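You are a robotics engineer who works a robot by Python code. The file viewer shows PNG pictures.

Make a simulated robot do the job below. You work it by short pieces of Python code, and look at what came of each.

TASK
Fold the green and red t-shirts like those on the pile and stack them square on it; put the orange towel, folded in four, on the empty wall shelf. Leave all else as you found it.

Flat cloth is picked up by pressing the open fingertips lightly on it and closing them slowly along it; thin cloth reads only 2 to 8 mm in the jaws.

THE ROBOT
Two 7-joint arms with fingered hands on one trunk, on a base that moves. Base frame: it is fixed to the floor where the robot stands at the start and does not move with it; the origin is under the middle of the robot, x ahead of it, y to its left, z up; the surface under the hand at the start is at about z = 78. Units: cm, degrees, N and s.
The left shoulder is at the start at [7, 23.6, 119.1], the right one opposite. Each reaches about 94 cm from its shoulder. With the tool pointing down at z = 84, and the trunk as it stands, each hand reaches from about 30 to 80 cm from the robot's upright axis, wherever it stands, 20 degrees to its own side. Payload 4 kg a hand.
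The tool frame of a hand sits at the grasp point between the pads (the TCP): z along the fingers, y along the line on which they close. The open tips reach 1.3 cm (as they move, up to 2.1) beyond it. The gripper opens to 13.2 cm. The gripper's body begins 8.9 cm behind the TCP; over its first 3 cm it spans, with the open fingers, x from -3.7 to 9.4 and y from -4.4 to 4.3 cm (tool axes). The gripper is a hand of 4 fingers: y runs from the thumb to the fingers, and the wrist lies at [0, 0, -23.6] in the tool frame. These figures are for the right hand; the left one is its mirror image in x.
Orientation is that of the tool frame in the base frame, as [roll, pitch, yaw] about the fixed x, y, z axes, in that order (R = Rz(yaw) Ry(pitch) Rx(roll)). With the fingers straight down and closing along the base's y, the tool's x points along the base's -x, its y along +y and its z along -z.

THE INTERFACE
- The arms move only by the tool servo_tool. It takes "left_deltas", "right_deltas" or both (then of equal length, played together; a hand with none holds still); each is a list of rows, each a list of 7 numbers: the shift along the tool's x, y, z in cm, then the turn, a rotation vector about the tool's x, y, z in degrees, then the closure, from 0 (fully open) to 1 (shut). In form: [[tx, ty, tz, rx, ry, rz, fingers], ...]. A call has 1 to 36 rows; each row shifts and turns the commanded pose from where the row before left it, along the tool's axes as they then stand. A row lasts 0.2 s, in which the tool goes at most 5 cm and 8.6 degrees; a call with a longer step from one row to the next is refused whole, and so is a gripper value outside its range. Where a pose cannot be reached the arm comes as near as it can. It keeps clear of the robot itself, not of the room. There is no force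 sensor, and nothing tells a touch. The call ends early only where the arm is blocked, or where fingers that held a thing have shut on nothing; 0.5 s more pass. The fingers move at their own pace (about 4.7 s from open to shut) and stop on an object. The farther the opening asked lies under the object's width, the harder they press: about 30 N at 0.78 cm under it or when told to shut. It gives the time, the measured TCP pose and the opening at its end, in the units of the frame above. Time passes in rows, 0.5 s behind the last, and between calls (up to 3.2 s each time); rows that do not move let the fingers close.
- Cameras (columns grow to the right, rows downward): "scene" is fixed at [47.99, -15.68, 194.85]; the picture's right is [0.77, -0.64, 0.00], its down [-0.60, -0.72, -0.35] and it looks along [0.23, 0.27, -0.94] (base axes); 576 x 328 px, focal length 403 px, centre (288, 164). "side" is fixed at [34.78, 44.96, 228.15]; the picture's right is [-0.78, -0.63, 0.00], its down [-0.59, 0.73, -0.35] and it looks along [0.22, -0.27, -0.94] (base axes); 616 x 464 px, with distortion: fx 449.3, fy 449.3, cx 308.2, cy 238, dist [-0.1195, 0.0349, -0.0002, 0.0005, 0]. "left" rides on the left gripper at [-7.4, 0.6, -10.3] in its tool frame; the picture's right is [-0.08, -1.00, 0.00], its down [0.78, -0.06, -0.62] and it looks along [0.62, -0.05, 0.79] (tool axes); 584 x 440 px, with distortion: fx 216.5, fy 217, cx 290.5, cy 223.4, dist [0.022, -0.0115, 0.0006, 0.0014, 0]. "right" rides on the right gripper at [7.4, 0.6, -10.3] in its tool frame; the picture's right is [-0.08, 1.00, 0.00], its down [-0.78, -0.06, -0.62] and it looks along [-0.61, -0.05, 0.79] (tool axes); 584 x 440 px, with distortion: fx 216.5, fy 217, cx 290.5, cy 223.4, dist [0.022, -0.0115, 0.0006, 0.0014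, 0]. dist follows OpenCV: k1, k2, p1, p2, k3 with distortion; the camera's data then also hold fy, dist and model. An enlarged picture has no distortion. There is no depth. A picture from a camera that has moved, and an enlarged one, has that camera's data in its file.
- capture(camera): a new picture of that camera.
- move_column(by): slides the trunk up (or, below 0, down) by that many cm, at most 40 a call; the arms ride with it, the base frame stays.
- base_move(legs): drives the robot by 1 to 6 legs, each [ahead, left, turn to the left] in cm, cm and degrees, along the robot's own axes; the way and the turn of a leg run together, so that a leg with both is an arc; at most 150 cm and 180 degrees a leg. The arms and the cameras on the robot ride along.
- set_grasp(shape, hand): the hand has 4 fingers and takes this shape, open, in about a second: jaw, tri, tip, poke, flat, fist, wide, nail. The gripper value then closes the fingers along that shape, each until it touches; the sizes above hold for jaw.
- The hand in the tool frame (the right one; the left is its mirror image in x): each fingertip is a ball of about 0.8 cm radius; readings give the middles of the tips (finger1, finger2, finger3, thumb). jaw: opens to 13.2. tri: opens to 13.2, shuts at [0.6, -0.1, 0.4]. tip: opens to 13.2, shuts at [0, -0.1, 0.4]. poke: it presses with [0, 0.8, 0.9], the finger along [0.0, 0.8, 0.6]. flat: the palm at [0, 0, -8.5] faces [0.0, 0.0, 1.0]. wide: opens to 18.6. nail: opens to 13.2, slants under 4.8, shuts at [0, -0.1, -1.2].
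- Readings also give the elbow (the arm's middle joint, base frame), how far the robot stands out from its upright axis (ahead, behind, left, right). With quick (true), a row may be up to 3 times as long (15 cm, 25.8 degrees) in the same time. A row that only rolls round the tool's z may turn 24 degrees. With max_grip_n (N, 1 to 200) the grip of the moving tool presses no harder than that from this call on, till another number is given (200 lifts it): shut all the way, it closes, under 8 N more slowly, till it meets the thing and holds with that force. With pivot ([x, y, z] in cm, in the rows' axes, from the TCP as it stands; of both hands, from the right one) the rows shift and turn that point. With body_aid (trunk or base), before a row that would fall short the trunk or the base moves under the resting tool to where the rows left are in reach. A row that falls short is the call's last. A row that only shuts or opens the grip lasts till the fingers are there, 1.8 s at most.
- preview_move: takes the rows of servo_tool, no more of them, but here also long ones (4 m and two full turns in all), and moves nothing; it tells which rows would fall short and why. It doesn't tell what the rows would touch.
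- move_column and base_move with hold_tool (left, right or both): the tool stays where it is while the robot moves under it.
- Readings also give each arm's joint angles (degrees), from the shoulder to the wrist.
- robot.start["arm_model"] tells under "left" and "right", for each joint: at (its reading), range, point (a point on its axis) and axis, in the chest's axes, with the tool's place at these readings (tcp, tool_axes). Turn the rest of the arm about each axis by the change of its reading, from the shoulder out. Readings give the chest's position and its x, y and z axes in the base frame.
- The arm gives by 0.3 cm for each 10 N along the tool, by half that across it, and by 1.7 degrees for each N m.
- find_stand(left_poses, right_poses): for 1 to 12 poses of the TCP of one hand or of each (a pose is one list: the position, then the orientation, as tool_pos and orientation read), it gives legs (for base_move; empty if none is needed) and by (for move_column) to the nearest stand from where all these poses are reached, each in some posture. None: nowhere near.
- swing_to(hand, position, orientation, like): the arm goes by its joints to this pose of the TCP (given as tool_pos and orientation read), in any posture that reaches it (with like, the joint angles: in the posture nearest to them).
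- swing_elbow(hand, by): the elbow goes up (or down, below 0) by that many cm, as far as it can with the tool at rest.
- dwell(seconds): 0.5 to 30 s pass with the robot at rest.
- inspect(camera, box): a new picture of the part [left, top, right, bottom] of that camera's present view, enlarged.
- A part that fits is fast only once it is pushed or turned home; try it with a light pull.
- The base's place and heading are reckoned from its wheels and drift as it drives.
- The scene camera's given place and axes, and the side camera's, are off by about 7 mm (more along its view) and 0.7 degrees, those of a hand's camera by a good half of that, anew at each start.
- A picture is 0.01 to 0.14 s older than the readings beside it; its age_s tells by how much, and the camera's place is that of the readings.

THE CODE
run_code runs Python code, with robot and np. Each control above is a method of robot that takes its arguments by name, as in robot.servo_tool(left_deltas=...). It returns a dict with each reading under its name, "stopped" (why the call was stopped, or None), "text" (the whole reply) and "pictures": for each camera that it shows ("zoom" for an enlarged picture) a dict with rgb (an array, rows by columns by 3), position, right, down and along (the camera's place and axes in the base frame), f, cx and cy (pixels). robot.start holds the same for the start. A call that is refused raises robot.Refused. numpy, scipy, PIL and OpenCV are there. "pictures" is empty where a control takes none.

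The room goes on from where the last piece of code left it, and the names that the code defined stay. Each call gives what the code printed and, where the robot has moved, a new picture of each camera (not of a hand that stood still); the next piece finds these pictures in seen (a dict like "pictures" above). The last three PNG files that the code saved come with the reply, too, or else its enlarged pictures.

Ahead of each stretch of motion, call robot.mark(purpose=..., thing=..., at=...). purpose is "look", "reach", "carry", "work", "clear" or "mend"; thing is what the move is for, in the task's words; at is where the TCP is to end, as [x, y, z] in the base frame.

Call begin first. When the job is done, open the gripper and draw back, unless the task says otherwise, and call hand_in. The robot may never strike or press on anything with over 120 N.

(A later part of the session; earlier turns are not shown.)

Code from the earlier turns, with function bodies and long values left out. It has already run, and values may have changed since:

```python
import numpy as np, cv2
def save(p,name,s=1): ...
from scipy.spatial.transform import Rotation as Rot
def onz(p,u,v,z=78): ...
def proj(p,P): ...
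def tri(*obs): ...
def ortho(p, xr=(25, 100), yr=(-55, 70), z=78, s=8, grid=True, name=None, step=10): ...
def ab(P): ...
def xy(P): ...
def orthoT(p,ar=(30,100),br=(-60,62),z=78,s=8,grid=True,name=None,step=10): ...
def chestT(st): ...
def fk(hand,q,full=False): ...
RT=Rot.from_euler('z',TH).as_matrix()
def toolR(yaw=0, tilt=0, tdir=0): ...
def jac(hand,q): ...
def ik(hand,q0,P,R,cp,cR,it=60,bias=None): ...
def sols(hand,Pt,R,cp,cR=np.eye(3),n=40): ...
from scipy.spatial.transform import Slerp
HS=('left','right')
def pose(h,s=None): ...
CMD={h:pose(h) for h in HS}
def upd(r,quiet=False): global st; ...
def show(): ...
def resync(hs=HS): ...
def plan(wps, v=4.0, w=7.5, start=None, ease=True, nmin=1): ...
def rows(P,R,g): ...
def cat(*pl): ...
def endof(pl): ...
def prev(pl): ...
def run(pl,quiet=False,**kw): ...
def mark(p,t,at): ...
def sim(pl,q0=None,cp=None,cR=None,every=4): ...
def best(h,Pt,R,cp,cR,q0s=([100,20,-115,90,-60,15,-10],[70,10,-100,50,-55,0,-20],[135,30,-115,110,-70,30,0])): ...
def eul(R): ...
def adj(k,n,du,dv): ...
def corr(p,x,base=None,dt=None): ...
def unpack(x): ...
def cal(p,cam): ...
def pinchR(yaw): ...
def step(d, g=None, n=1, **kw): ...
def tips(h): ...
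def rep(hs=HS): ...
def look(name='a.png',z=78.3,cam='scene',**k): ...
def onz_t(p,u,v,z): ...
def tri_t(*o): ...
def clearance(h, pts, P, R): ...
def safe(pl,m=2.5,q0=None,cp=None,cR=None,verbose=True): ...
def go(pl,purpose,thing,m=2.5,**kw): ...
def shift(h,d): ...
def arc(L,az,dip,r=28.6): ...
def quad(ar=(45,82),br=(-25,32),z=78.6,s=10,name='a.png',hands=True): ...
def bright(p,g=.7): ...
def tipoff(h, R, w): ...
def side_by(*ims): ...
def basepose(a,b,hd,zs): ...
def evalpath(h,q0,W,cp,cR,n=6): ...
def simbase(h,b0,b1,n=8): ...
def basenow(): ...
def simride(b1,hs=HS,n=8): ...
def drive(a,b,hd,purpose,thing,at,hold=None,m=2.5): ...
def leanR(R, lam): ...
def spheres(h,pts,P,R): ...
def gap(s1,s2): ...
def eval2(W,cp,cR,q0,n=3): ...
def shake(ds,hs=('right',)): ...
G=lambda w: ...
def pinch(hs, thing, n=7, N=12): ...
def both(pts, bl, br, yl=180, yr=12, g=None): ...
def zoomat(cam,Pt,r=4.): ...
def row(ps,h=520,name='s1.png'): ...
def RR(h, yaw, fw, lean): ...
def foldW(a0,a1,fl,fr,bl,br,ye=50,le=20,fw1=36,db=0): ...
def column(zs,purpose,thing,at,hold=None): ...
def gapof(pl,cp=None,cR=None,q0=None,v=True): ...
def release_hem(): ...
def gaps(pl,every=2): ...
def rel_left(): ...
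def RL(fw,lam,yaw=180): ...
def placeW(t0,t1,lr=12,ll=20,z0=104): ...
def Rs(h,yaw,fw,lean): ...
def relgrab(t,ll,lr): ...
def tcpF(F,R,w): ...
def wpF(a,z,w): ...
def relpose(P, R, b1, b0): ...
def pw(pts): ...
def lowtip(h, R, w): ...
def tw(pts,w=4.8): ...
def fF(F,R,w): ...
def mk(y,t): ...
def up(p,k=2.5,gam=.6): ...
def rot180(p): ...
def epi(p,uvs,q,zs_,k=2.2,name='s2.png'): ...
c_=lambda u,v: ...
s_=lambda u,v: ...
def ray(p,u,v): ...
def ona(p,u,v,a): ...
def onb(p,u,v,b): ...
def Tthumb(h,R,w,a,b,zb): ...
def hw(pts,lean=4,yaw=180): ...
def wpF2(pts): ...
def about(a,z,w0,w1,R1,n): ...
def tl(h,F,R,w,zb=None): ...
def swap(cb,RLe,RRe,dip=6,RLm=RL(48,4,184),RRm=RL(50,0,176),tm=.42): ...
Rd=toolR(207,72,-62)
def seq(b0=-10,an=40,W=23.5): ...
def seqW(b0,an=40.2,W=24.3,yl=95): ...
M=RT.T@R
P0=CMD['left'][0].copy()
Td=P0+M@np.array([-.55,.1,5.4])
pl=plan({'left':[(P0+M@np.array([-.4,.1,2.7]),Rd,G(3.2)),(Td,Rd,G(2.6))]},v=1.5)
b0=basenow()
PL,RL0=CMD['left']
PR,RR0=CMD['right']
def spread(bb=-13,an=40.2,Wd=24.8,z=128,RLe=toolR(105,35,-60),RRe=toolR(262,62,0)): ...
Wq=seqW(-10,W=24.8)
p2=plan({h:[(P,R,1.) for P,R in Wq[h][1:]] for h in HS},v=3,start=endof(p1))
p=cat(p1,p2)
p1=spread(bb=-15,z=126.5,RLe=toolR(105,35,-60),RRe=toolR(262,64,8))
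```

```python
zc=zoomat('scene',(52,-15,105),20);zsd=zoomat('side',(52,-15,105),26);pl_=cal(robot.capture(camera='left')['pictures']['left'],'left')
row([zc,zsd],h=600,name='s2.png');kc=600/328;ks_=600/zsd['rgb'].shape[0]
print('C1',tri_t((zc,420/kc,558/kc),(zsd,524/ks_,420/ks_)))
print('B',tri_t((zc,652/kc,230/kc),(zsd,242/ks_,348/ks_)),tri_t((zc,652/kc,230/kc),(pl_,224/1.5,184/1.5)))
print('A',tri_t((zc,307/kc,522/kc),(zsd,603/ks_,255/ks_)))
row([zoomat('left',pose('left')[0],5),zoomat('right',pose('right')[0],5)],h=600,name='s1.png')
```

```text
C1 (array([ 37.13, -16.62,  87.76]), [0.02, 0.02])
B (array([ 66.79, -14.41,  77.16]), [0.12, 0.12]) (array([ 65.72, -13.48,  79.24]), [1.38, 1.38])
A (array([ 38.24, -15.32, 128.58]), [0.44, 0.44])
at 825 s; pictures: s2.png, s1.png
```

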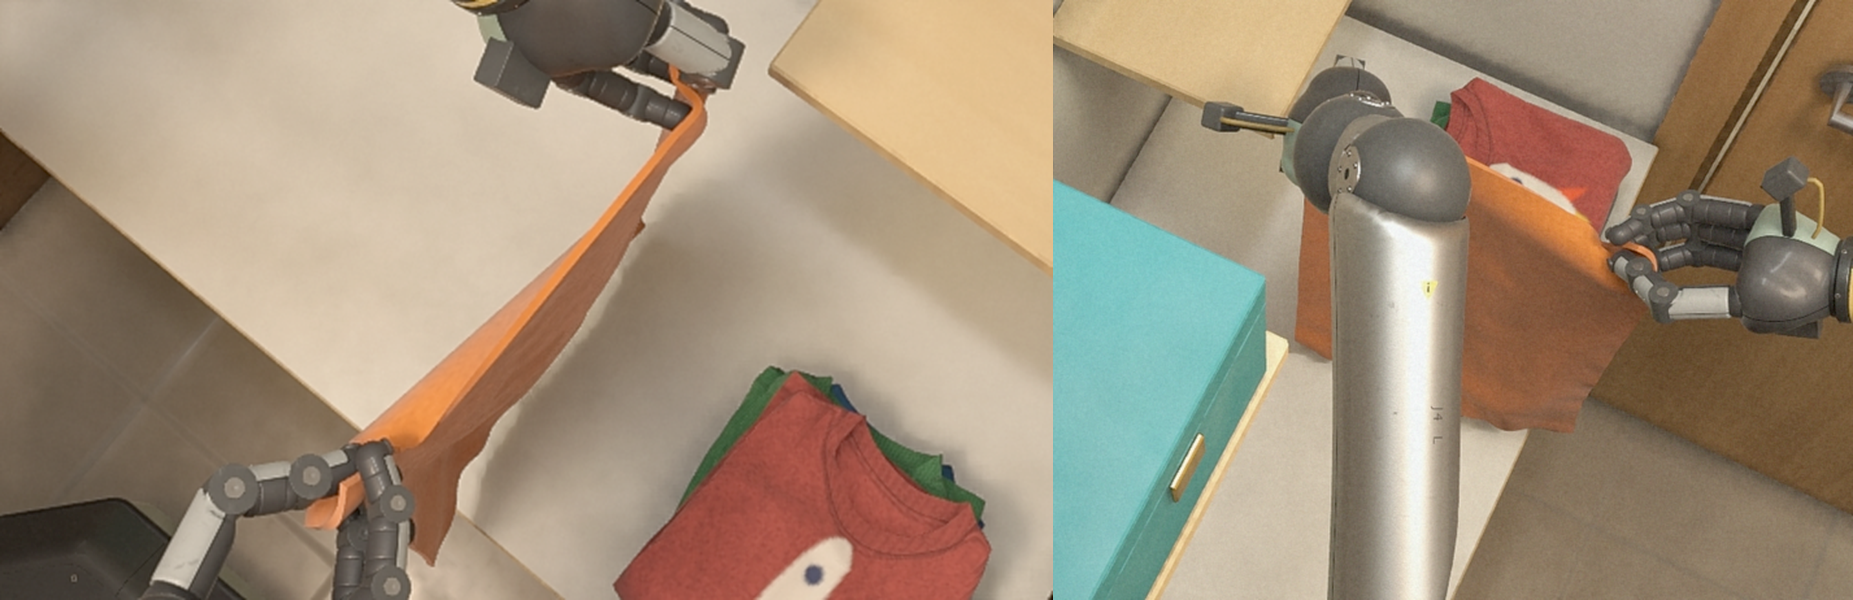

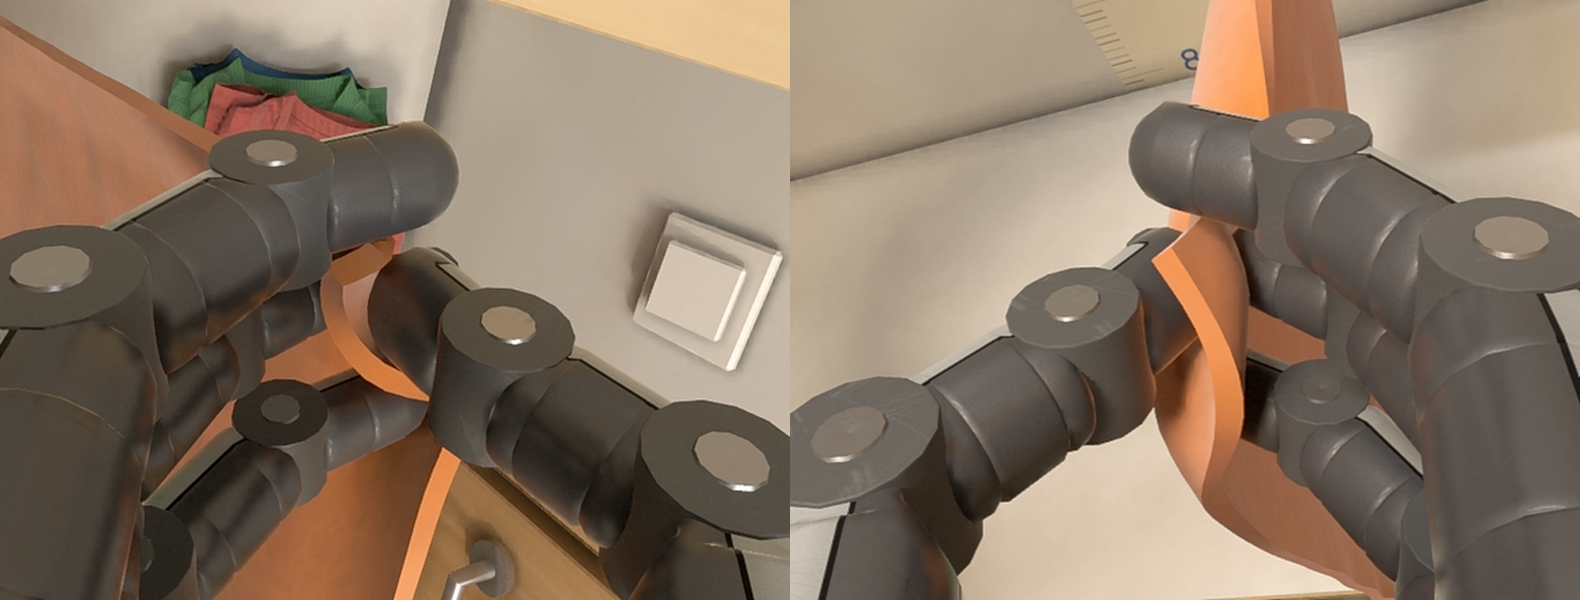

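```python
print('C1',tri_t((zc,432/kc,566/kc),(zsd,521/ks_,432/ks_)));print('B',tri_t((zc,644/kc,227/kc),(zsd,243/ks_,341/ks_)))
for nm,p_,u,v,k in (('C1 side',zsd,521,432,ks_),('B side',zsd,243,341,ks_)): print(nm,onb(p_,u/k,v/k,-15.8).round(1))
def drape(S_,an=40.2,W=24.8):
    return {'right':[((an,b,z),toolR(*r),1.) for b,z,r,l in S_],'left':[((an+W,b,z),toolR(*l),1.) for b,z,r,l in S_]}
S1_=[(-13,121,(262,64,12),(102,35,-60)),(-6,113,(262,64,22),(98,32,-60)),(3,104,(260,64,32),(95,28,-58)),(10,97,(255,62,38),(92,25,-50))]
S2_=[(6,95,(235,62,30),(90,22,-40)),(-2,90,(210,60,18),(90,17,-25)),(-8,85,(192,57,8),(90,13,-10)),(-11,82,(182,55,0),(90,12,0))]
p1=plan(drape(S1_),v=2.5);p2=plan(drape(S2_),v=2.5,start=endof(p1));p=cat(p1,p2);gapof(p);safe(p);prev(p);sim(p,every=4)
```

```text
C1 (array([ 36.81, -17.22,  82.73]), [0.15, 0.15])
B (array([ 66.29, -14.08,  80.22]), [0.16, 0.16])
C1 side [ 36.8 -15.8  86.6]
B side [ 67.2 -15.8  75.3]
gap between arms 17.8 row 20
right least room 6.6 table row 29 ikerr 0.0 elbow b -40..-32 end q [  65.    9. -113.   96.    2.  -50.  -95.] el [ -0. -36. 110.]
left least room 5.9 highshelf row 1 ikerr 0.0 elbow b 10..42 end q [  91.   29. -125.   56.  -57.    7. -104.] el [ 44.  10. 125.]
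29 rows: every row is in reach
right 4 [ 40. -12. 119.] q [ 119.   18. -106.  119.  -25.  -24. -116.] el [ -4. -40. 142.] wr [ 15. -21. 134.] err 0.0
right 8 [ 40.  -5. 112.] q [ 109.   12. -109.  117.  -15.  -28. -120.] el [  0. -39. 136.] wr [ 17. -18. 127.] err 0.0
right 12 [ 40.   2. 105.] q [  99.    4. -112.  112.   -7.  -29. -123.] el [  5. -37. 130.] wr [ 19. -15. 119.] err 0.0
right 16 [40.  9. 98.] q [  89.   -5. -114.  103.   -5.  -27. -121.] el [  8. -32. 124.] wr [ 21. -10. 113.] err 0.0
right 20 [40.  6. 95.] q [  82.   -1. -114.  104.   -4.  -35. -112.] el [  6. -34. 120.] wr [ 19. -11. 109.] err 0.0
right 24 [40. -3. 89.] q [  74.    6. -114.  103.   -0.  -42. -104.] el [  3. -37. 115.] wr [ 17. -15. 104.] err 0.0
right 28 [ 40. -10.  83.] q [  66.    9. -113.   97.    2.  -48.  -96.] el [ -0. -37. 111.] wr [ 16. -17.  99.] err 0.0
right 29 [ 40. -11.  82.] q [  65.    9. -113.   96.    2.  -50.  -95.] el [ -0. -36. 110.] wr [ 17. -17.  98.] err 0.0
left 4 [ 65. -12. 119.] q [ 125.   55. -109.   85.  -68.   11.  -93.] el [ 43.  28. 138.] wr [ 55.   3. 144.] err 0.0
left 8 [ 65.  -5. 112.] q [ 123.   66. -113.   93.  -66.    8. -100.] el [ 42.  34. 134.] wr [ 56.   9. 138.] err 0.0
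left 12 [ 65.   2. 105.] q [ 121.   76. -116.   97.  -64.    5. -109.] el [ 41.  38. 131.] wr [ 57.  15. 132.] err 0.0
left 16 [65.  9. 98.] q [ 118.   83. -120.   99.  -62.   -1. -119.] el [ 39.  42. 128.] wr [ 57.  20. 126.] err 0.0
left 20 [65.  6. 95.] q [ 113.   74. -123.   98.  -59.   -5. -115.] el [ 42.  37. 129.] wr [ 57.  13. 124.] err 0.0
left 24 [65. -3. 89.] q [ 103.   53. -124.   85.  -57.   -3. -105.] el [ 45.  25. 130.] wr [ 57.   1. 120.] err 0.0
left 28 [ 65. -10.  83.] q [  92.   32. -124.   60.  -57.    6. -104.] el [ 45.  12. 125.] wr [ 58. -10. 113.] err 0.0
left 29 [ 65. -11.  82.] q [  91.   29. -125.   56.  -57.    7. -104.] el [ 44.  10. 125.] wr [ 58. -11. 113.] err 0.0
at 825 s; pictures: scene, side
```

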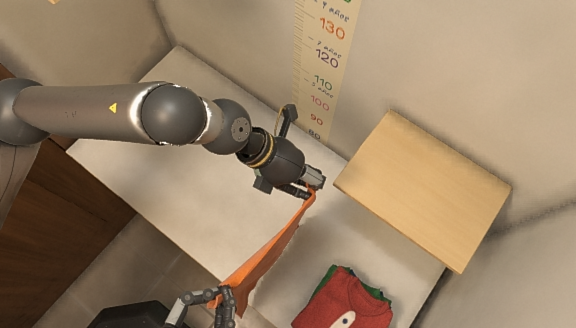

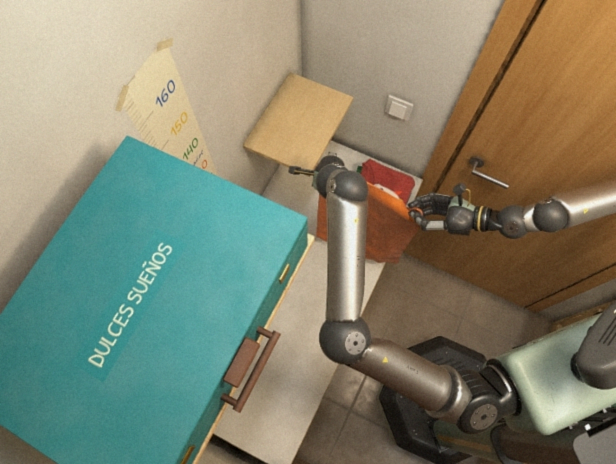

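```python
S1_=[(-13,123.3,(262,64,12),(102,35,-60)),(-6,117.2,(262,64,22),(98,32,-60)),(3,108.3,(260,64,32),(95,28,-58)),(11.5,99.5,(255,62,40),(92,25,-50))]
p1=plan(drape(S1_),v=2.2);gapof(p1)
r=go(p1,'work','orange towel',m=4)
Z=quad(ar=(32,72),br=(-24,20),z=78.6,s=15)
```

```text
gap between arms 17.8 row 19
right least room 10.3 rightwall row 4 ikerr 0.0 elbow b -39..-31 end q [  91.   -8. -112.  102.   -7.  -25. -116.] el [  9. -31. 125.]
left least room 5.7 highshelf row 1 ikerr 0.0 elbow b 24..43 end q [ 122.   86. -120.   99.  -67.   -0. -122.] el [ 38.  43. 127.]
19 rows: every row is in reach
left P [64.83 11.51 99.5 ] cmd [65.  11.5 99.5] z [ 0.27 -0.33 -0.91] y [ 0.02  0.94 -0.33] w 0.0 q [ 118.   87. -115.  101.  -68.   -1. -122.] el [ 38.  43. 127.]
right P [40.37 11.39 99.6 ] cmd [40.2 11.5 99.5] z [ 0.68  0.57 -0.47] y [ 0.07 -0.69 -0.72] w 0.0 q [  90.   -7. -112.  103.   -7.  -25. -116.] el [  9. -31. 125.]
t 829.3 chest [-11.36, 6.54, 125.91] base [-11.56, 6.22, -30.8] out [56.0, 29.0, 65.0, 30.0]
at 830 s; pictures: scene, right, left, side, a.png
```

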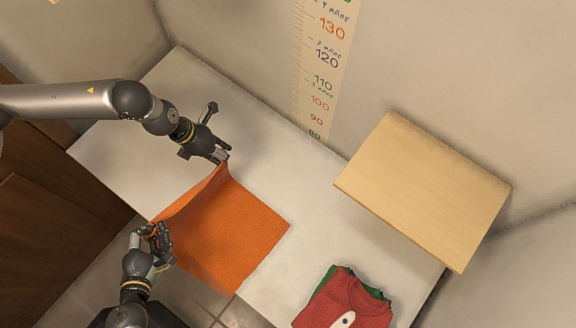

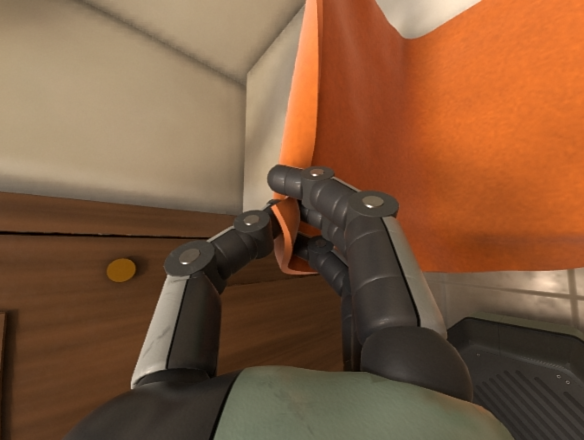

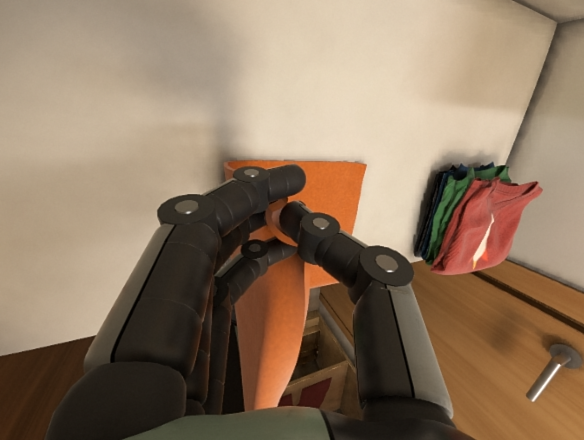

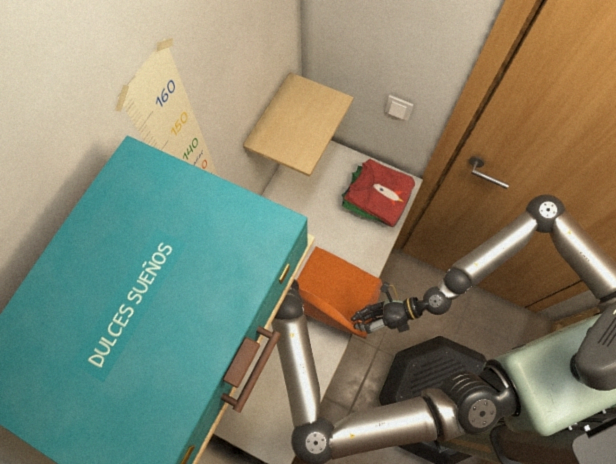

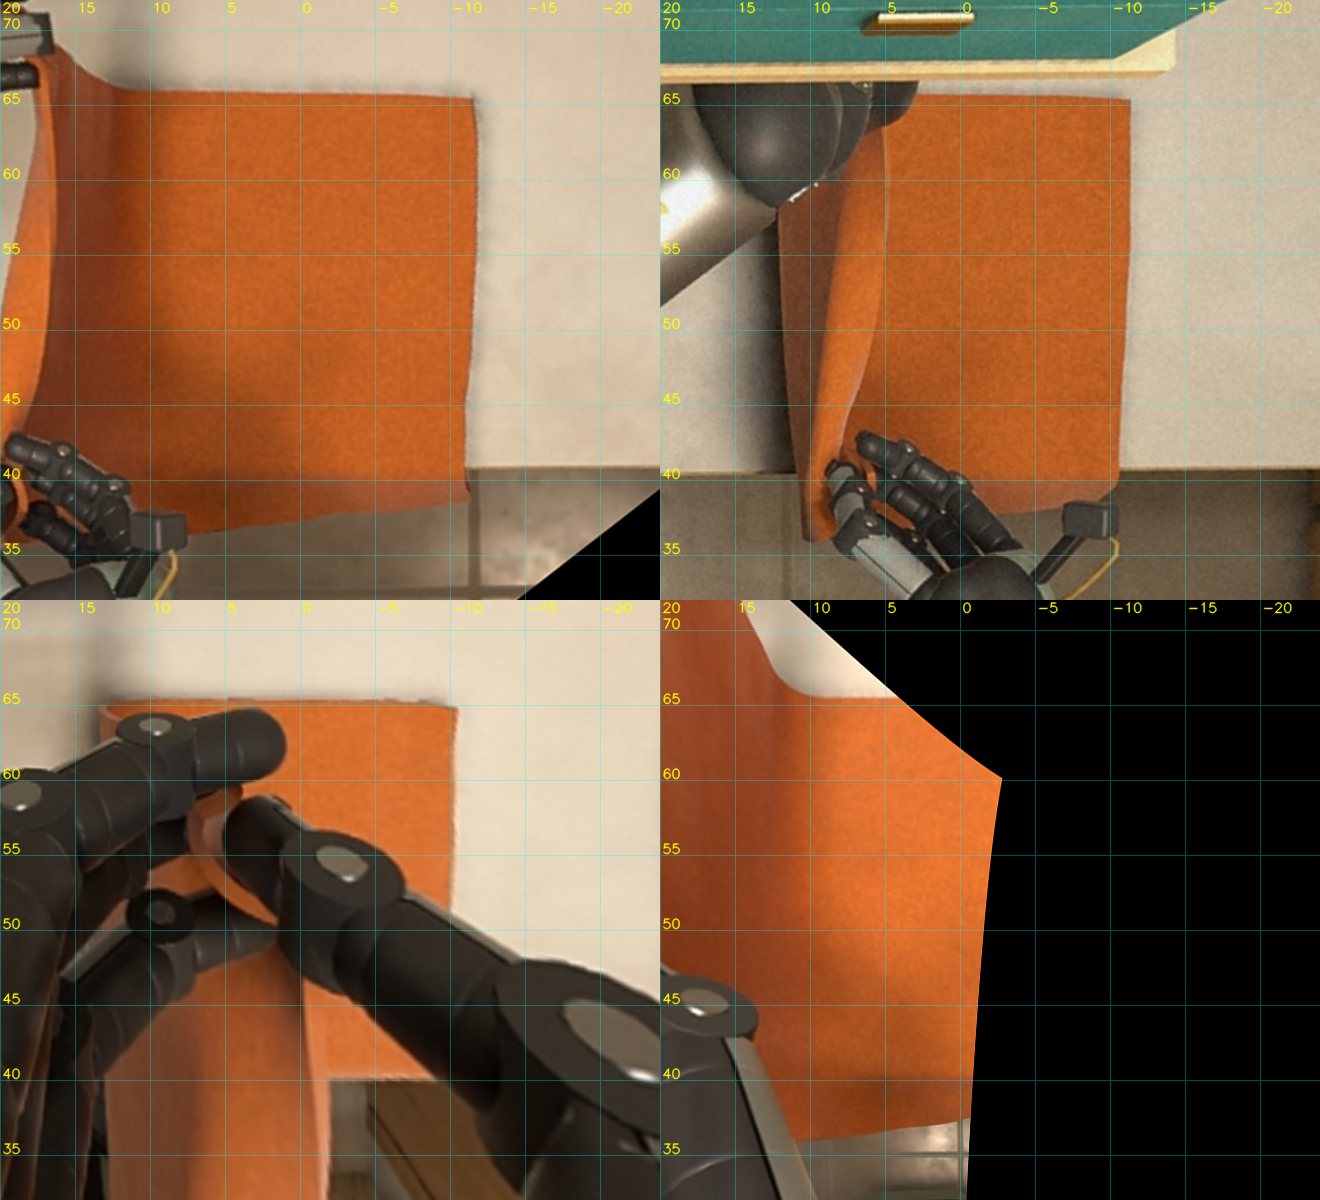

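```python
Wf={'right':[((39.6,6,98),toolR(236,62,30),1.),((38.8,-1.5,92),toolR(208,61,16),1.),((38.3,-5.6,86),toolR(188,60,3),1.),((38.1,-7.2,81.6),toolR(174,60,-5),1.)],
    'left':[((64.4,6.3,98),toolR(91,22,-35),1.),((63.7,-1,92),toolR(90,17,-10),1.),((63.2,-5,86),toolR(90,17,25),1.),((63.0,-6.6,81.8),toolR(90,21,50),1.)]}
pl=plan(Wf,v=2.2,w=6.5);gapof(pl)
r=go(pl,'work','orange towel',m=3)
Z=quad(ar=(32,72),br=(-24,20),z=79,s=15)
row([robot.capture(camera=h)['pictures'][h] for h in HS],h=660)
```

```text
gap between arms 17.6 row 3
right least room 7.6 table row 14 ikerr 0.0 elbow b -37..-32 end q [  63.    3. -124.   97.   24.  -60.  -99.] el [  2. -33. 109.]
left least room 6.8 table row 14 ikerr 0.0 elbow b 7..42 end q [  89.   22. -126.   51.  -72.    4. -105.] el [ 43.   7. 123.]
14 rows: every row is in reach
left P [62.92 -6.68 81.81] cmd [63.  -6.6 81.8] z [ 0.23  0.27 -0.93] y [-0.04  0.96  0.27] w 0.0 q [  90.   22. -129.   54.  -71.    5. -102.] el [ 42.   7. 124.]
right P [38.17 -7.35 81.59] cmd [38.1 -7.2 81.6] z [ 0.86 -0.08 -0.5 ] y [-0.5   0.06 -0.87] w 0.0 q [  64.    3. -124.   97.   25.  -61.  -99.] el [  2. -33. 109.]
t 833.7 chest [-11.35, 6.31, 125.94] base [-11.56, 6.22, -30.8] out [72.0, 29.0, 43.0, 31.0]
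at 834 s; pictures: scene, right, left, side, a.png, s1.png
```

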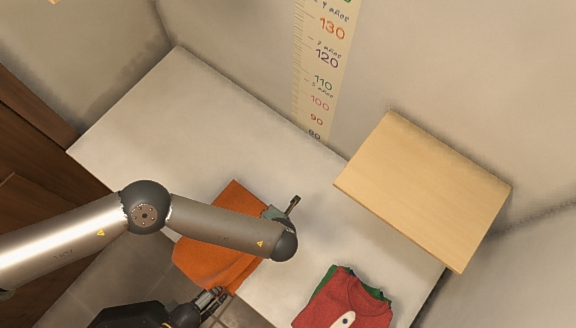

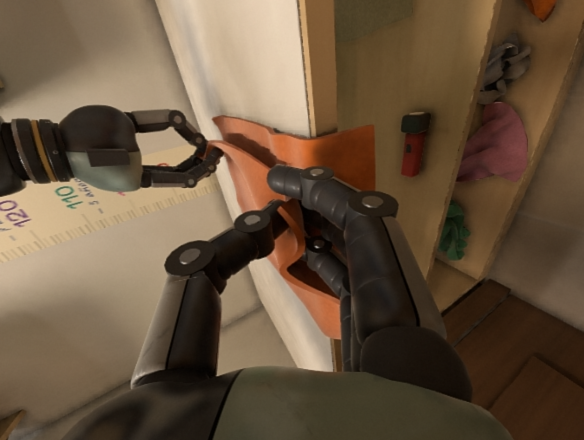

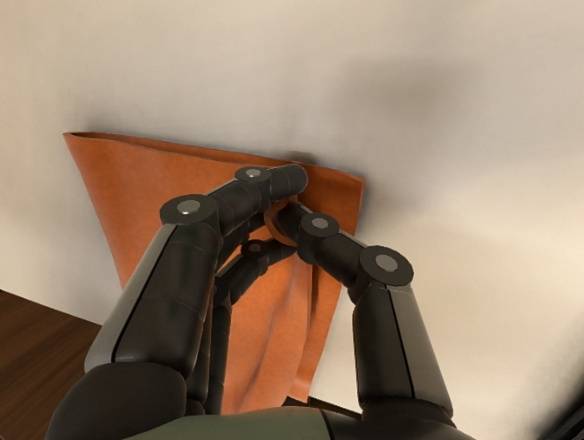

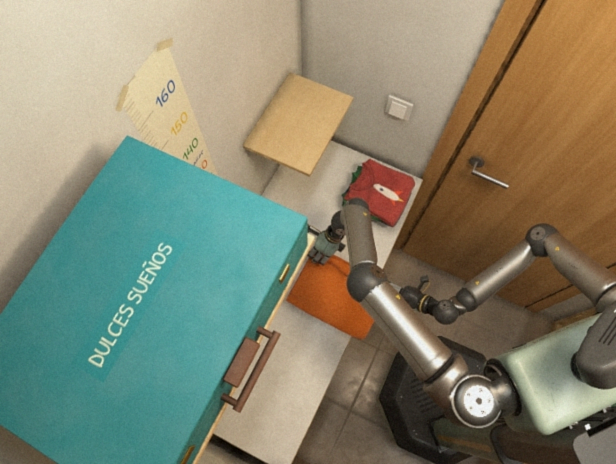

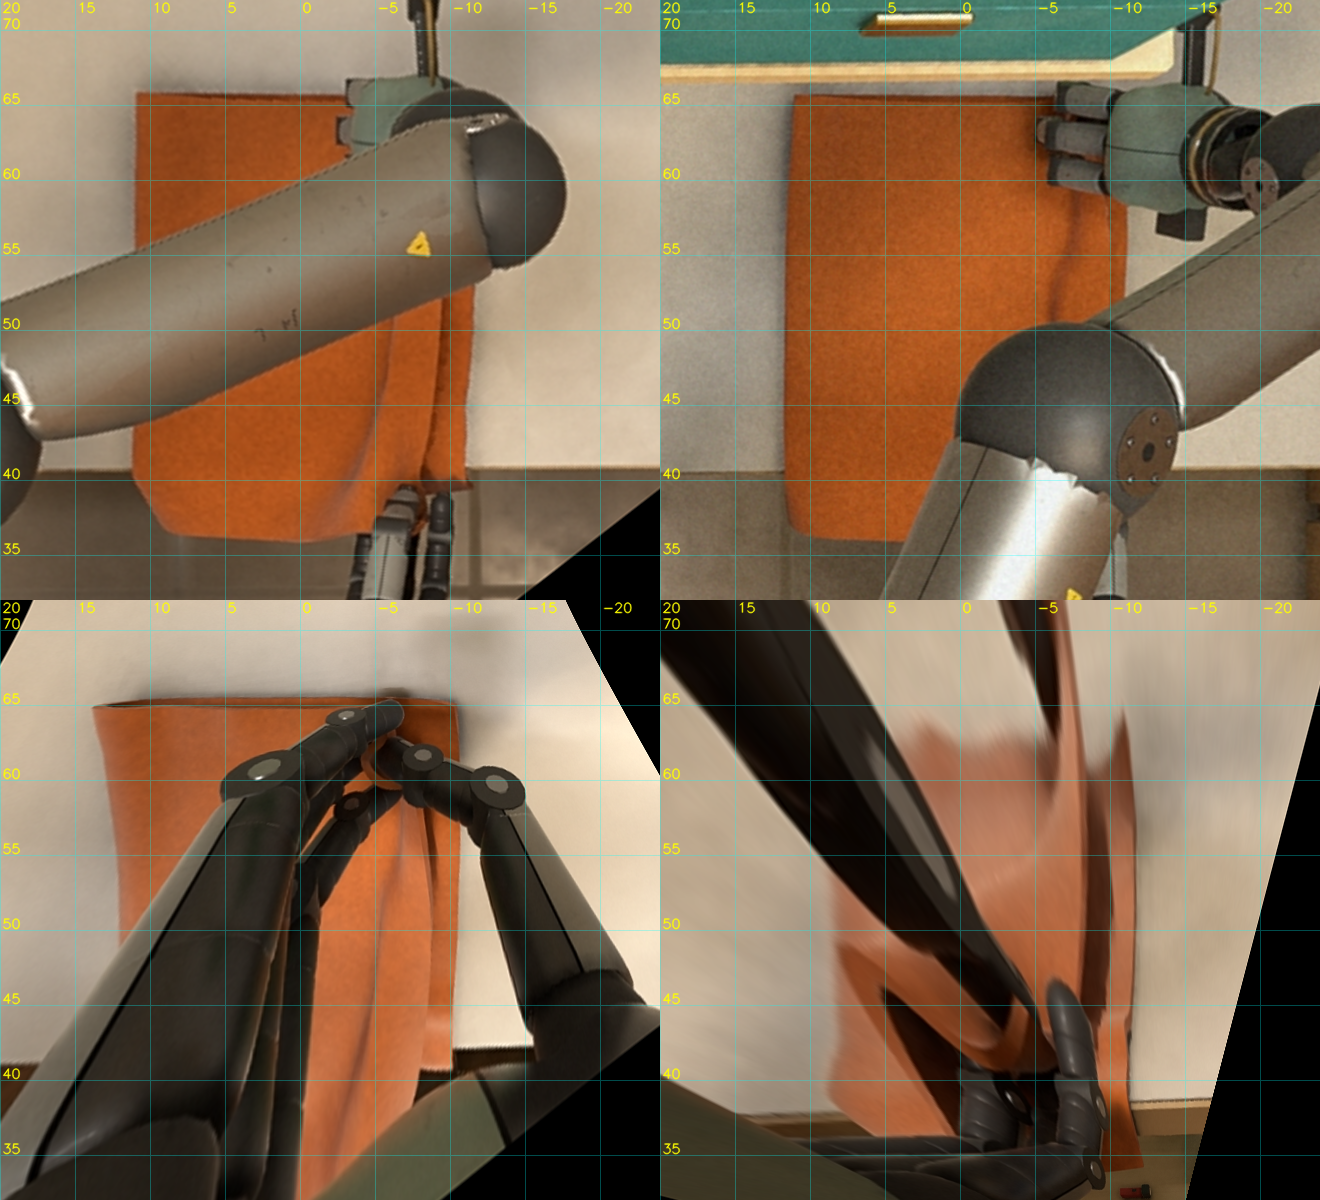

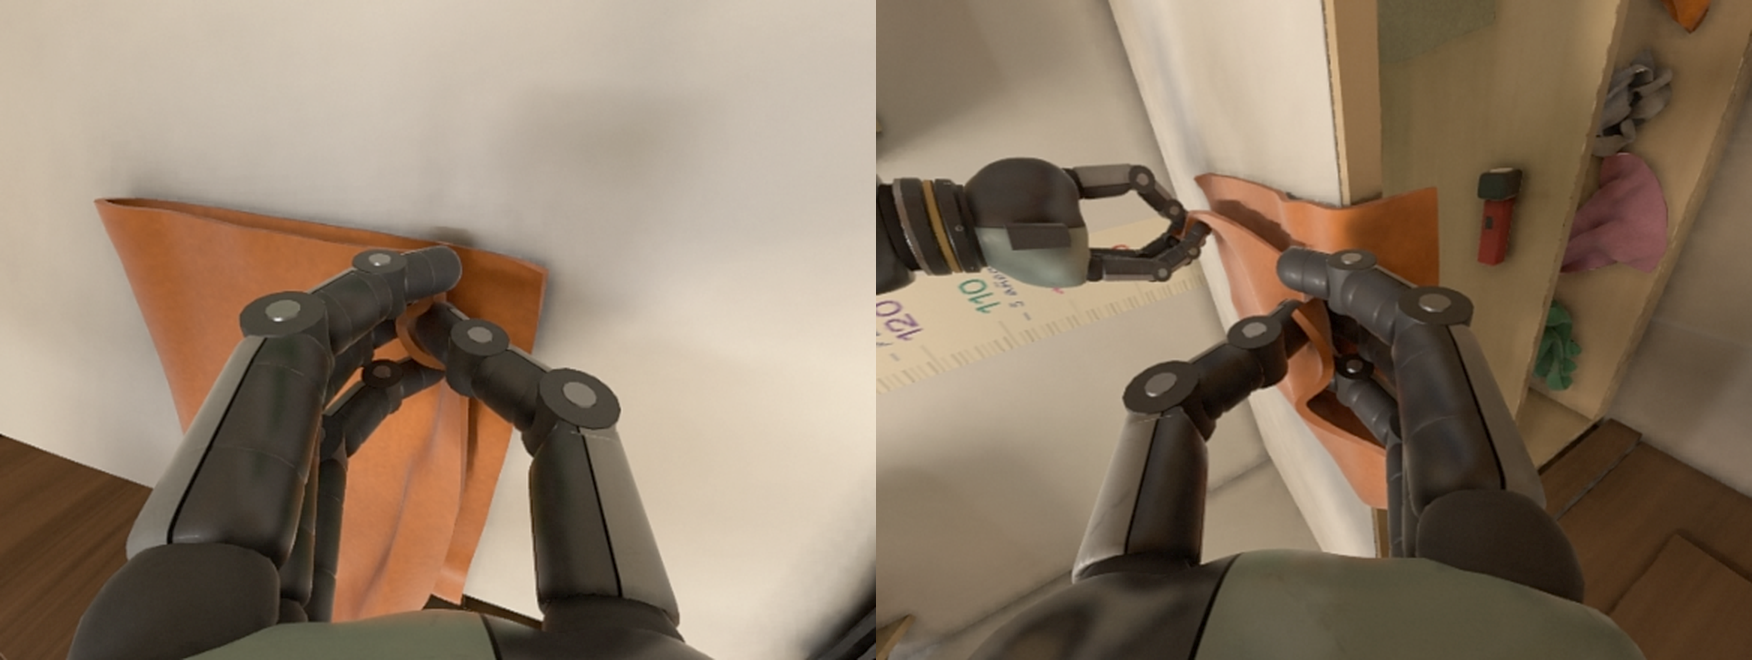

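```python
Rl=CMD['left'][1];Rr=CMD['right'][1];Ml=RT.T@Rl;Mr=RT.T@Rr
Pl=np.array([63.1,-7.9,80.9]);Pr=np.array([38.0,-8.8,80.4])
p1=plan({'left':[(Pl,Rl,1.)],'right':[(Pr,Rr,1.)]},v=.7,nmin=3,ease=False)
p2=plan({'left':[(Pl-Ml[:,1]*1.3+[0,0,.4],Rl,G(3.4))],'right':[(Pr+[-.3,0,0],Rr,G(3.0))]},nmin=6,ease=False,start=endof(p1))
p3=plan({'left':[(Pl+[-.3,-1.5,5],toolR(95,22,30),G(4)),((57,-3,93),toolR(115,26,0),G(5))],'right':[((33.5,-8.6,81),Rr,G(4.5)),((31,-8.2,82),toolR(176,57,-3),G(6))]},v=2,start=endof(p2))
p=cat(p1,p2,p3);gapof(p);r=go(p,'work','orange towel',m=3)
Z=quad(ar=(32,72),br=(-24,20),z=79,s=15,hands=False)
row([robot.capture(camera=h)['pictures'][h] for h in HS],h=660)
```

```text
gap between arms 18.6 row 1
left least room 5.9 table row 3 ikerr 0.0 elbow b 3..23 end q [ 106.   51. -119.  107.  -74.  -21.  -57.] el [ 45.  23. 131.]
right least room 7.0 table row 3 ikerr 0.0 elbow b -36..-33 end q [  68.    8. -132.  110.   32.  -64. -103.] el [  0. -36. 111.]
19 rows: every row is in reach
left P [56.94 -3.05 93.05] cmd [57. -3. 93.] z [ 0.44 -0.   -0.9 ] y [-0.38  0.91 -0.19] w 4.78 q [ 106.   50. -120.  108.  -74.  -22.  -57.] el [ 45.  24. 131.]
right P [31.09 -8.34 82.01] cmd [31.  -8.2 82. ] z [ 0.84 -0.04 -0.54] y [-0.54  0.04 -0.84] w 5.91 q [  68.    8. -132.  110.   33.  -64. -103.] el [  0. -36. 111.]
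t 838.0 chest [-11.42, 6.37, 125.93] base [-11.56, 6.22, -30.8] out [63.0, 29.0, 57.0, 33.0]
at 838 s; pictures: scene, right, left, side, a.png, s1.png
```

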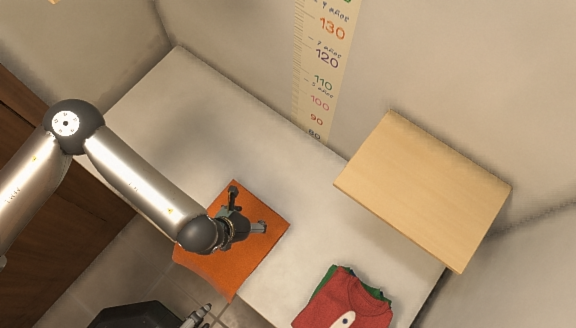

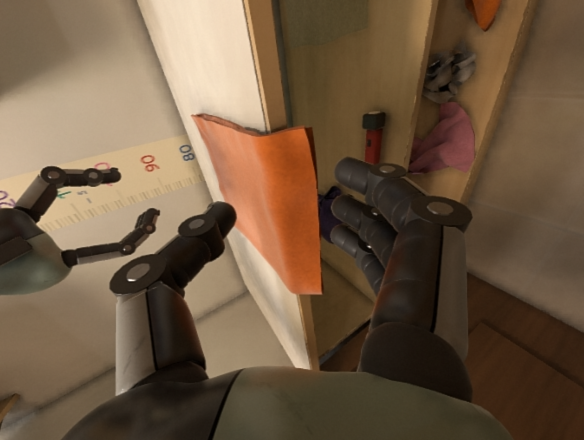

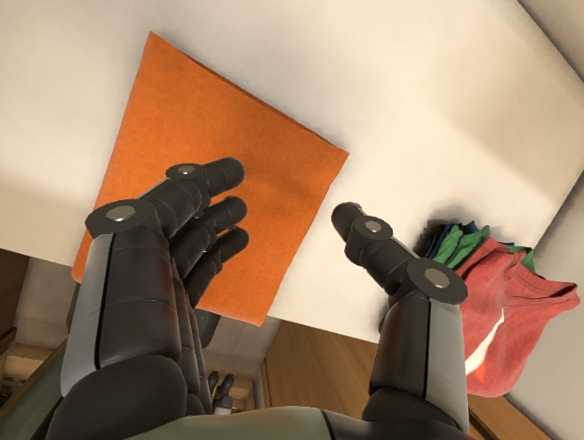

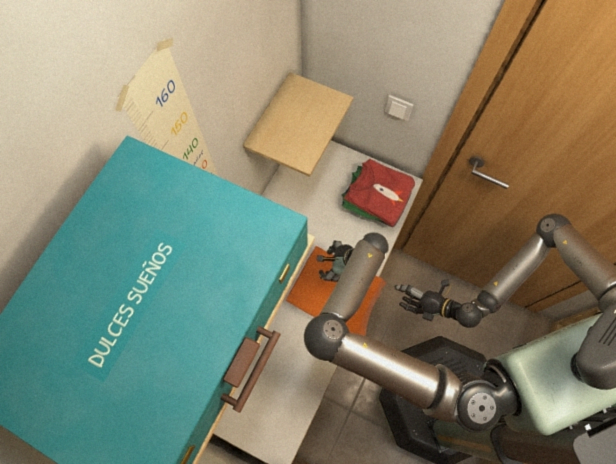

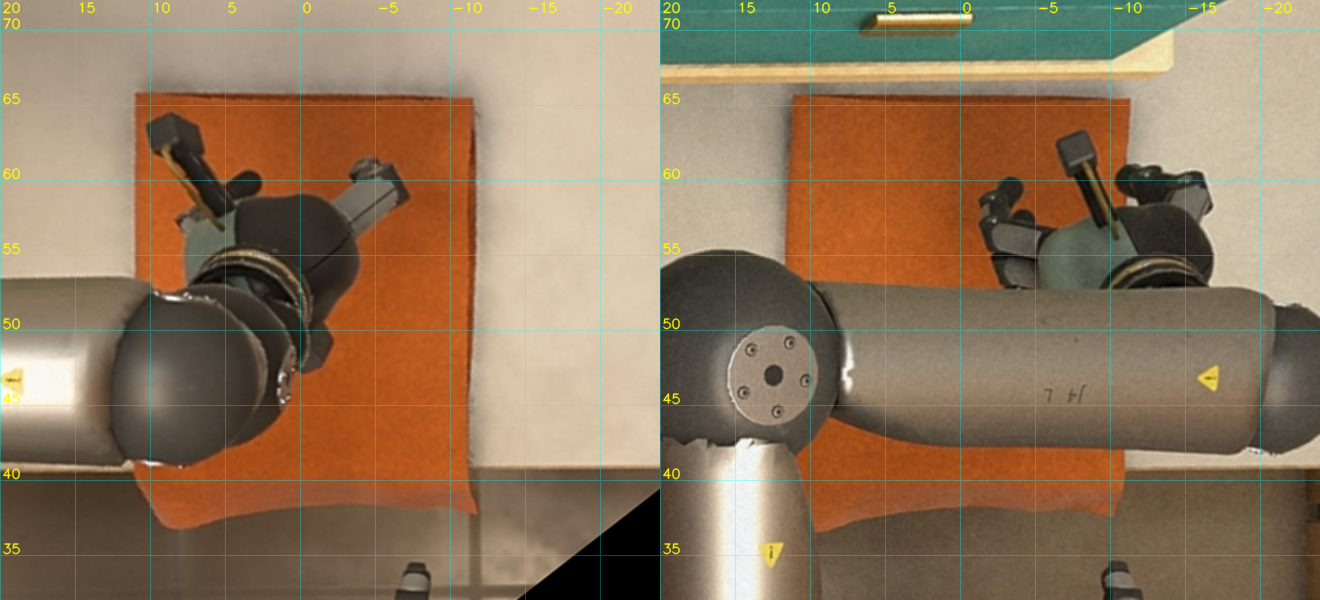

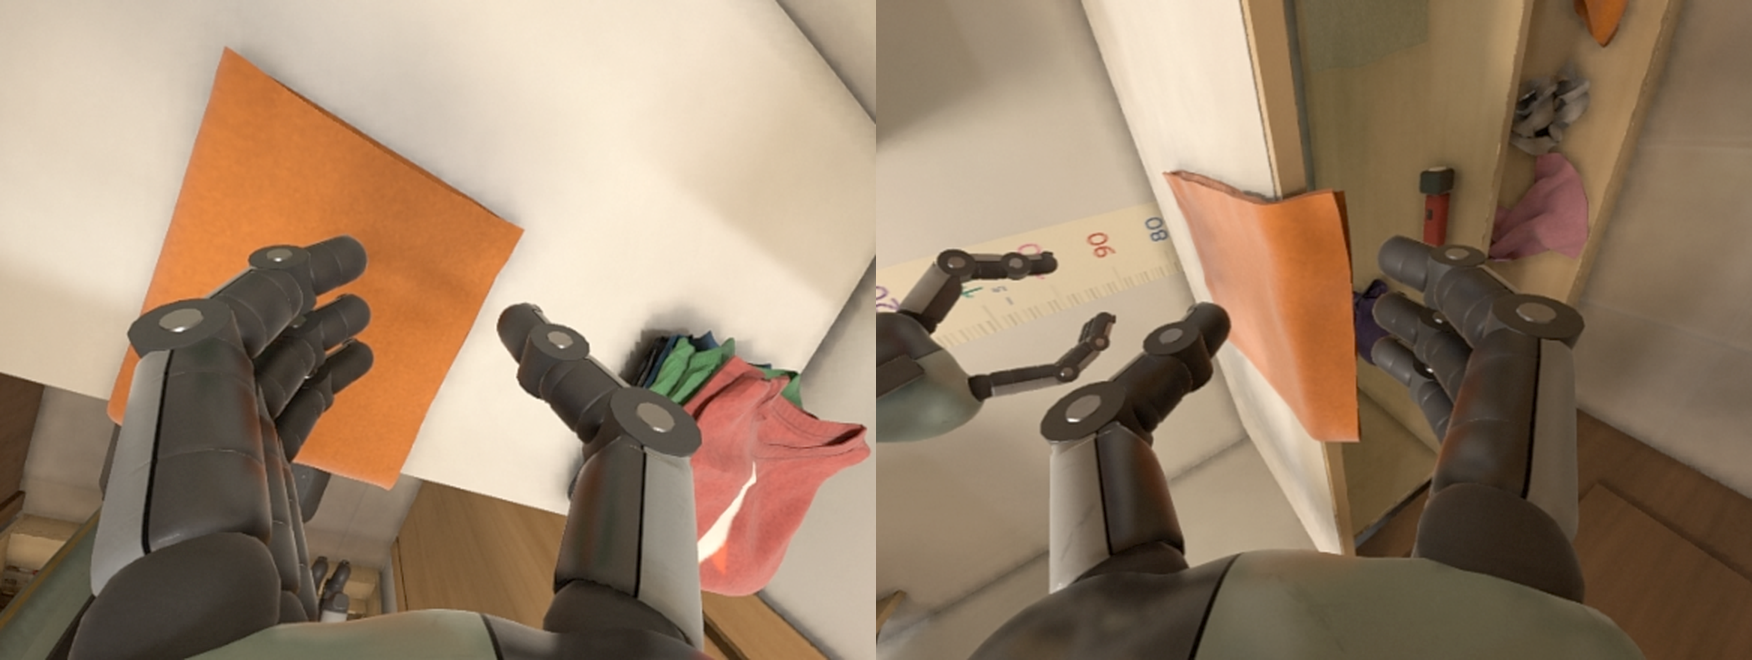

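```python
zr=zoomat('right',(38,-2,76),13);zc=zoomat('scene',(39,0,76),13);zsd=zoomat('side',(39,0,76),13)
row([zr,zc],h=600,name='s1.png');row([zsd],h=600,name='s2.png')
BT_={'left':9.4,'right':-8.7}
def seq2(ln=6):
    W={}
    for h in HS:
        R=lambda t:Rs(h,180,t,ln)
        W[h]=[(tcpF((33,BT_[h],71),R(55),11),R(55)),(tcpF((39.3,BT_[h],71.5),R(55),11),R(55)),(tcpF((37.3,BT_[h],77.5),R(55),1),R(55)),((42,BT_[h],86),R(40)),((51,BT_[h],91.5),R(15)),((59,BT_[h],87),R(-3)),((62.5,BT_[h],81.5),R(-8)),((55,BT_[h],88),R(20)),((48,BT_[h],82),R(42))]
    return W
qo={'left':np.array([90,22,-125,115,-30,-60,-20.]),'right':np.array([90,22,-125,115,-30,-60,-20.])}
for ba in (-14,-10,-6):
    for zs in (117,126,134):
        cp,cR=basepose(ba,1,0,zs);o=eval2(seq2(),cp,cR,qo);W=seq2();q,e,pts=ik('right',qo['right'],xy(W['right'][0][0]),W['right'][0][1],cp,cR)
        print(ba,zs,o[0],round(o[1],2),round(o[2],1),q.round(0),ab(pts[3]).round(0),ab(pts[4]).round(0))
```

```text
-14 117 (np.float64(1.3384043459777049), 'table') 15.52 5.1 [  89.   24. -137.  125.  -28.  -80.  -18.] [ 26. -35. 114.] [ 20. -14.  96.]
-14 126 (np.float64(-0.24442632565837297), 'lever') 8.78 7.6 [  83.    8. -147.  111.  -33.  -79.    2.] [ 27. -25. 120.] [20. -9. 97.]
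-14 134 (np.float64(1.3384043459777049), 'table') 10.49 11.2 [  60.   20. -145.   93.   49.  -66.  -82.] [ 21. -33. 115.] [ 15. -19.  92.]
-10 117 (np.float64(-2.370413218948987), 'lever') 21.13 7.6 [  83.   27. -132.  129.  -35.  -87.  -16.] [ 29. -36. 111.] [ 21. -14.  96.]
-10 126 (np.float64(-2.9271659241450836), 'lever') 19.24 6.7 [  80.    8. -147.  114.  -42.  -85.   12.] [ 31. -26. 118.] [ 21. -10.  97.]
-10 134 (np.float64(1.3384043459777049), 'table') 16.49 -4.4 [  69.    1. -147.   98.  -54.  -83.   24.] [ 29. -24. 120.] [20. -8. 98.]
-6 117 (np.float64(-3.4333305233655524), 'lever') 3.86 11.2 [  74.   30. -127.  133.  -40.  -95.  -16.] [ 31. -38. 107.] [ 22. -14.  95.]
-6 126 (np.float64(1.3384043459777049), 'table') 18.53 -8.9 [  77.   11. -147.  118.  -31.  -92.   -1.] [ 34. -28. 116.] [ 22. -12.  96.]
-6 134 (np.float64(1.3384043459777049), 'table') 16.82 2.4 [  63.   -0. -147.   97.  -74.  -89.   44.] [ 30. -19. 115.] [19. -4. 94.]
at 838 s; pictures: s1.png, s2.png
```

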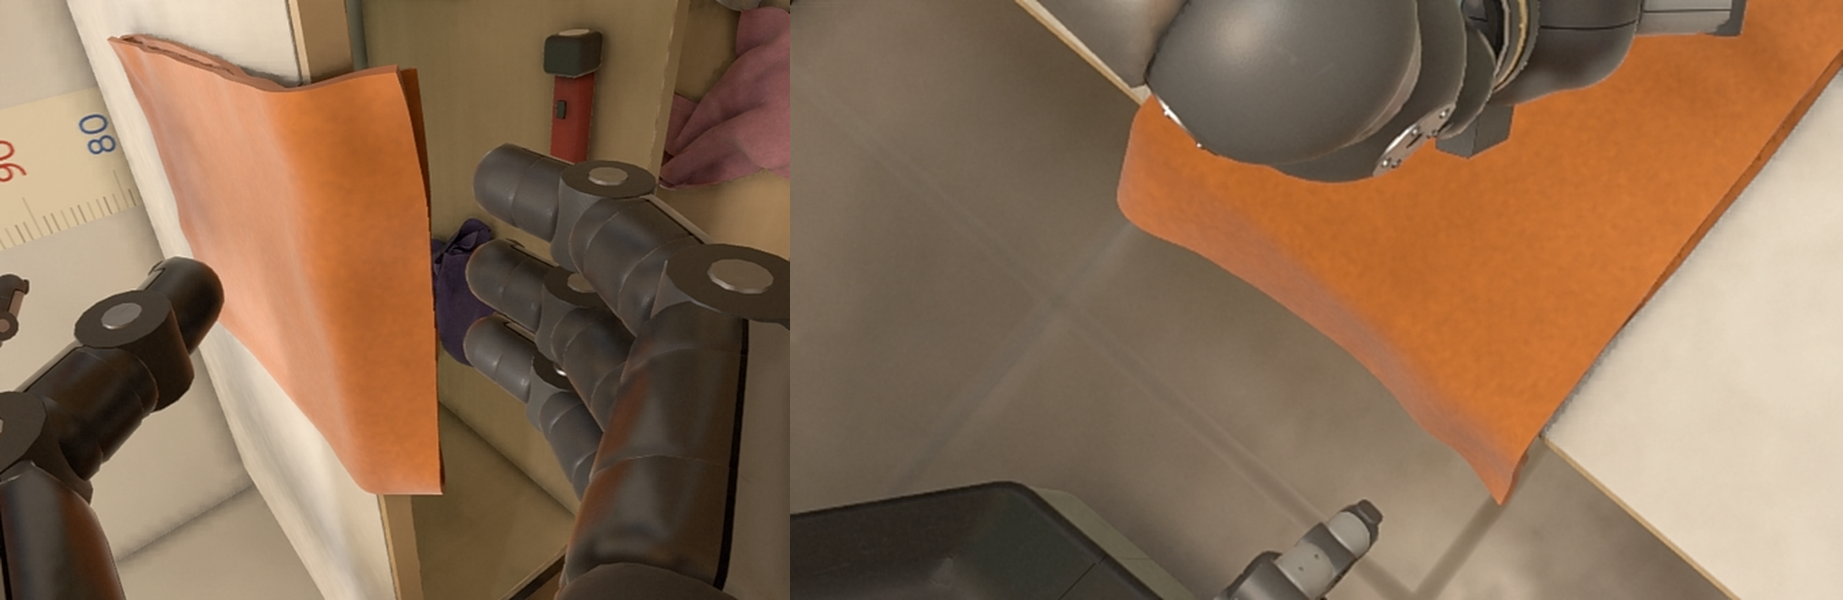

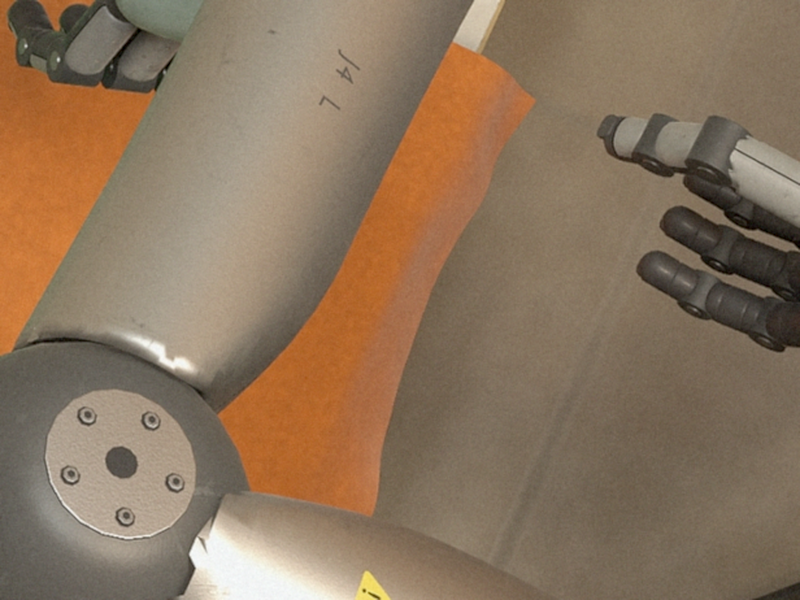

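```python
kr=600/443;kc=600/328;ks_=600/zsd['rgb'].shape[0]
print('top R',tri_t((zr,397/kr,68/kr),(zc,712/kc,503/kc)),tri_t((zr,397/kr,68/kr),(zsd,534/ks_,101/ks_)))
print('bot R',tri_t((zr,416/kr,69/kr),(zc,737/kc,458/kc)))
print('L',tri_t((zr,442/kr,493/kr),(zc,332/kc,212/kc)),tri_t((zr,442/kr,493/kr),(zsd,375/ks_,512/ks_)))
b0=basenow()
for b1 in ((-19,2,0),(-18,0,-5)):
    for zs in (126,):
        B1=np.array([*b1,zs]);print(b1);simride(B1);simbase('left',b0,B1);simbase('right',b0,B1)
```

```text
top R (array([ 37.62, -11.43,  75.43]), [0.07, 0.07]) (array([ 37.48, -11.3 ,  75.48]), [0.09, 0.09])
bot R (array([ 39.56, -10.78,  73.18]), [0.11, 0.11])
L (array([36.38,  9.69, 75.37]), [0.21, 0.21]) (array([36.01,  8.97, 75.75]), [0.25, 0.25])
(-19, 2, 0)
left riding: room 6.2 leftwall tcp [38.1 38.8 93.6]
right riding: room 9.2 lever tcp [22.8 17.4 82.4]
left held: room 17.7 table err 0.0 [  93.  -14. -119.   35.  -58.    5.  -99.] [ 21.  14. 126.]
right held: room 8.2 lever err 0.0 [  80.   20. -147.  117.   37.  -89.  -73.] [ 20. -32. 118.]
(-18, 0, -5)
left riding: room 11.1 leftwall tcp [42.  31.7 93.6]
right riding: room 8.2 lever tcp [25.  11.7 82.4]
left held: room 17.7 table err 0.0 [  97.    2. -116.   56.  -59.   -4.  -92.] [ 25.  18. 129.]
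right held: room 7.8 lever err 0.0 [  75.   12. -146.  112.   57.  -89.  -94.] [ 19. -33. 115.]
at 838 s; pictures: none, as the robot has not moved
```

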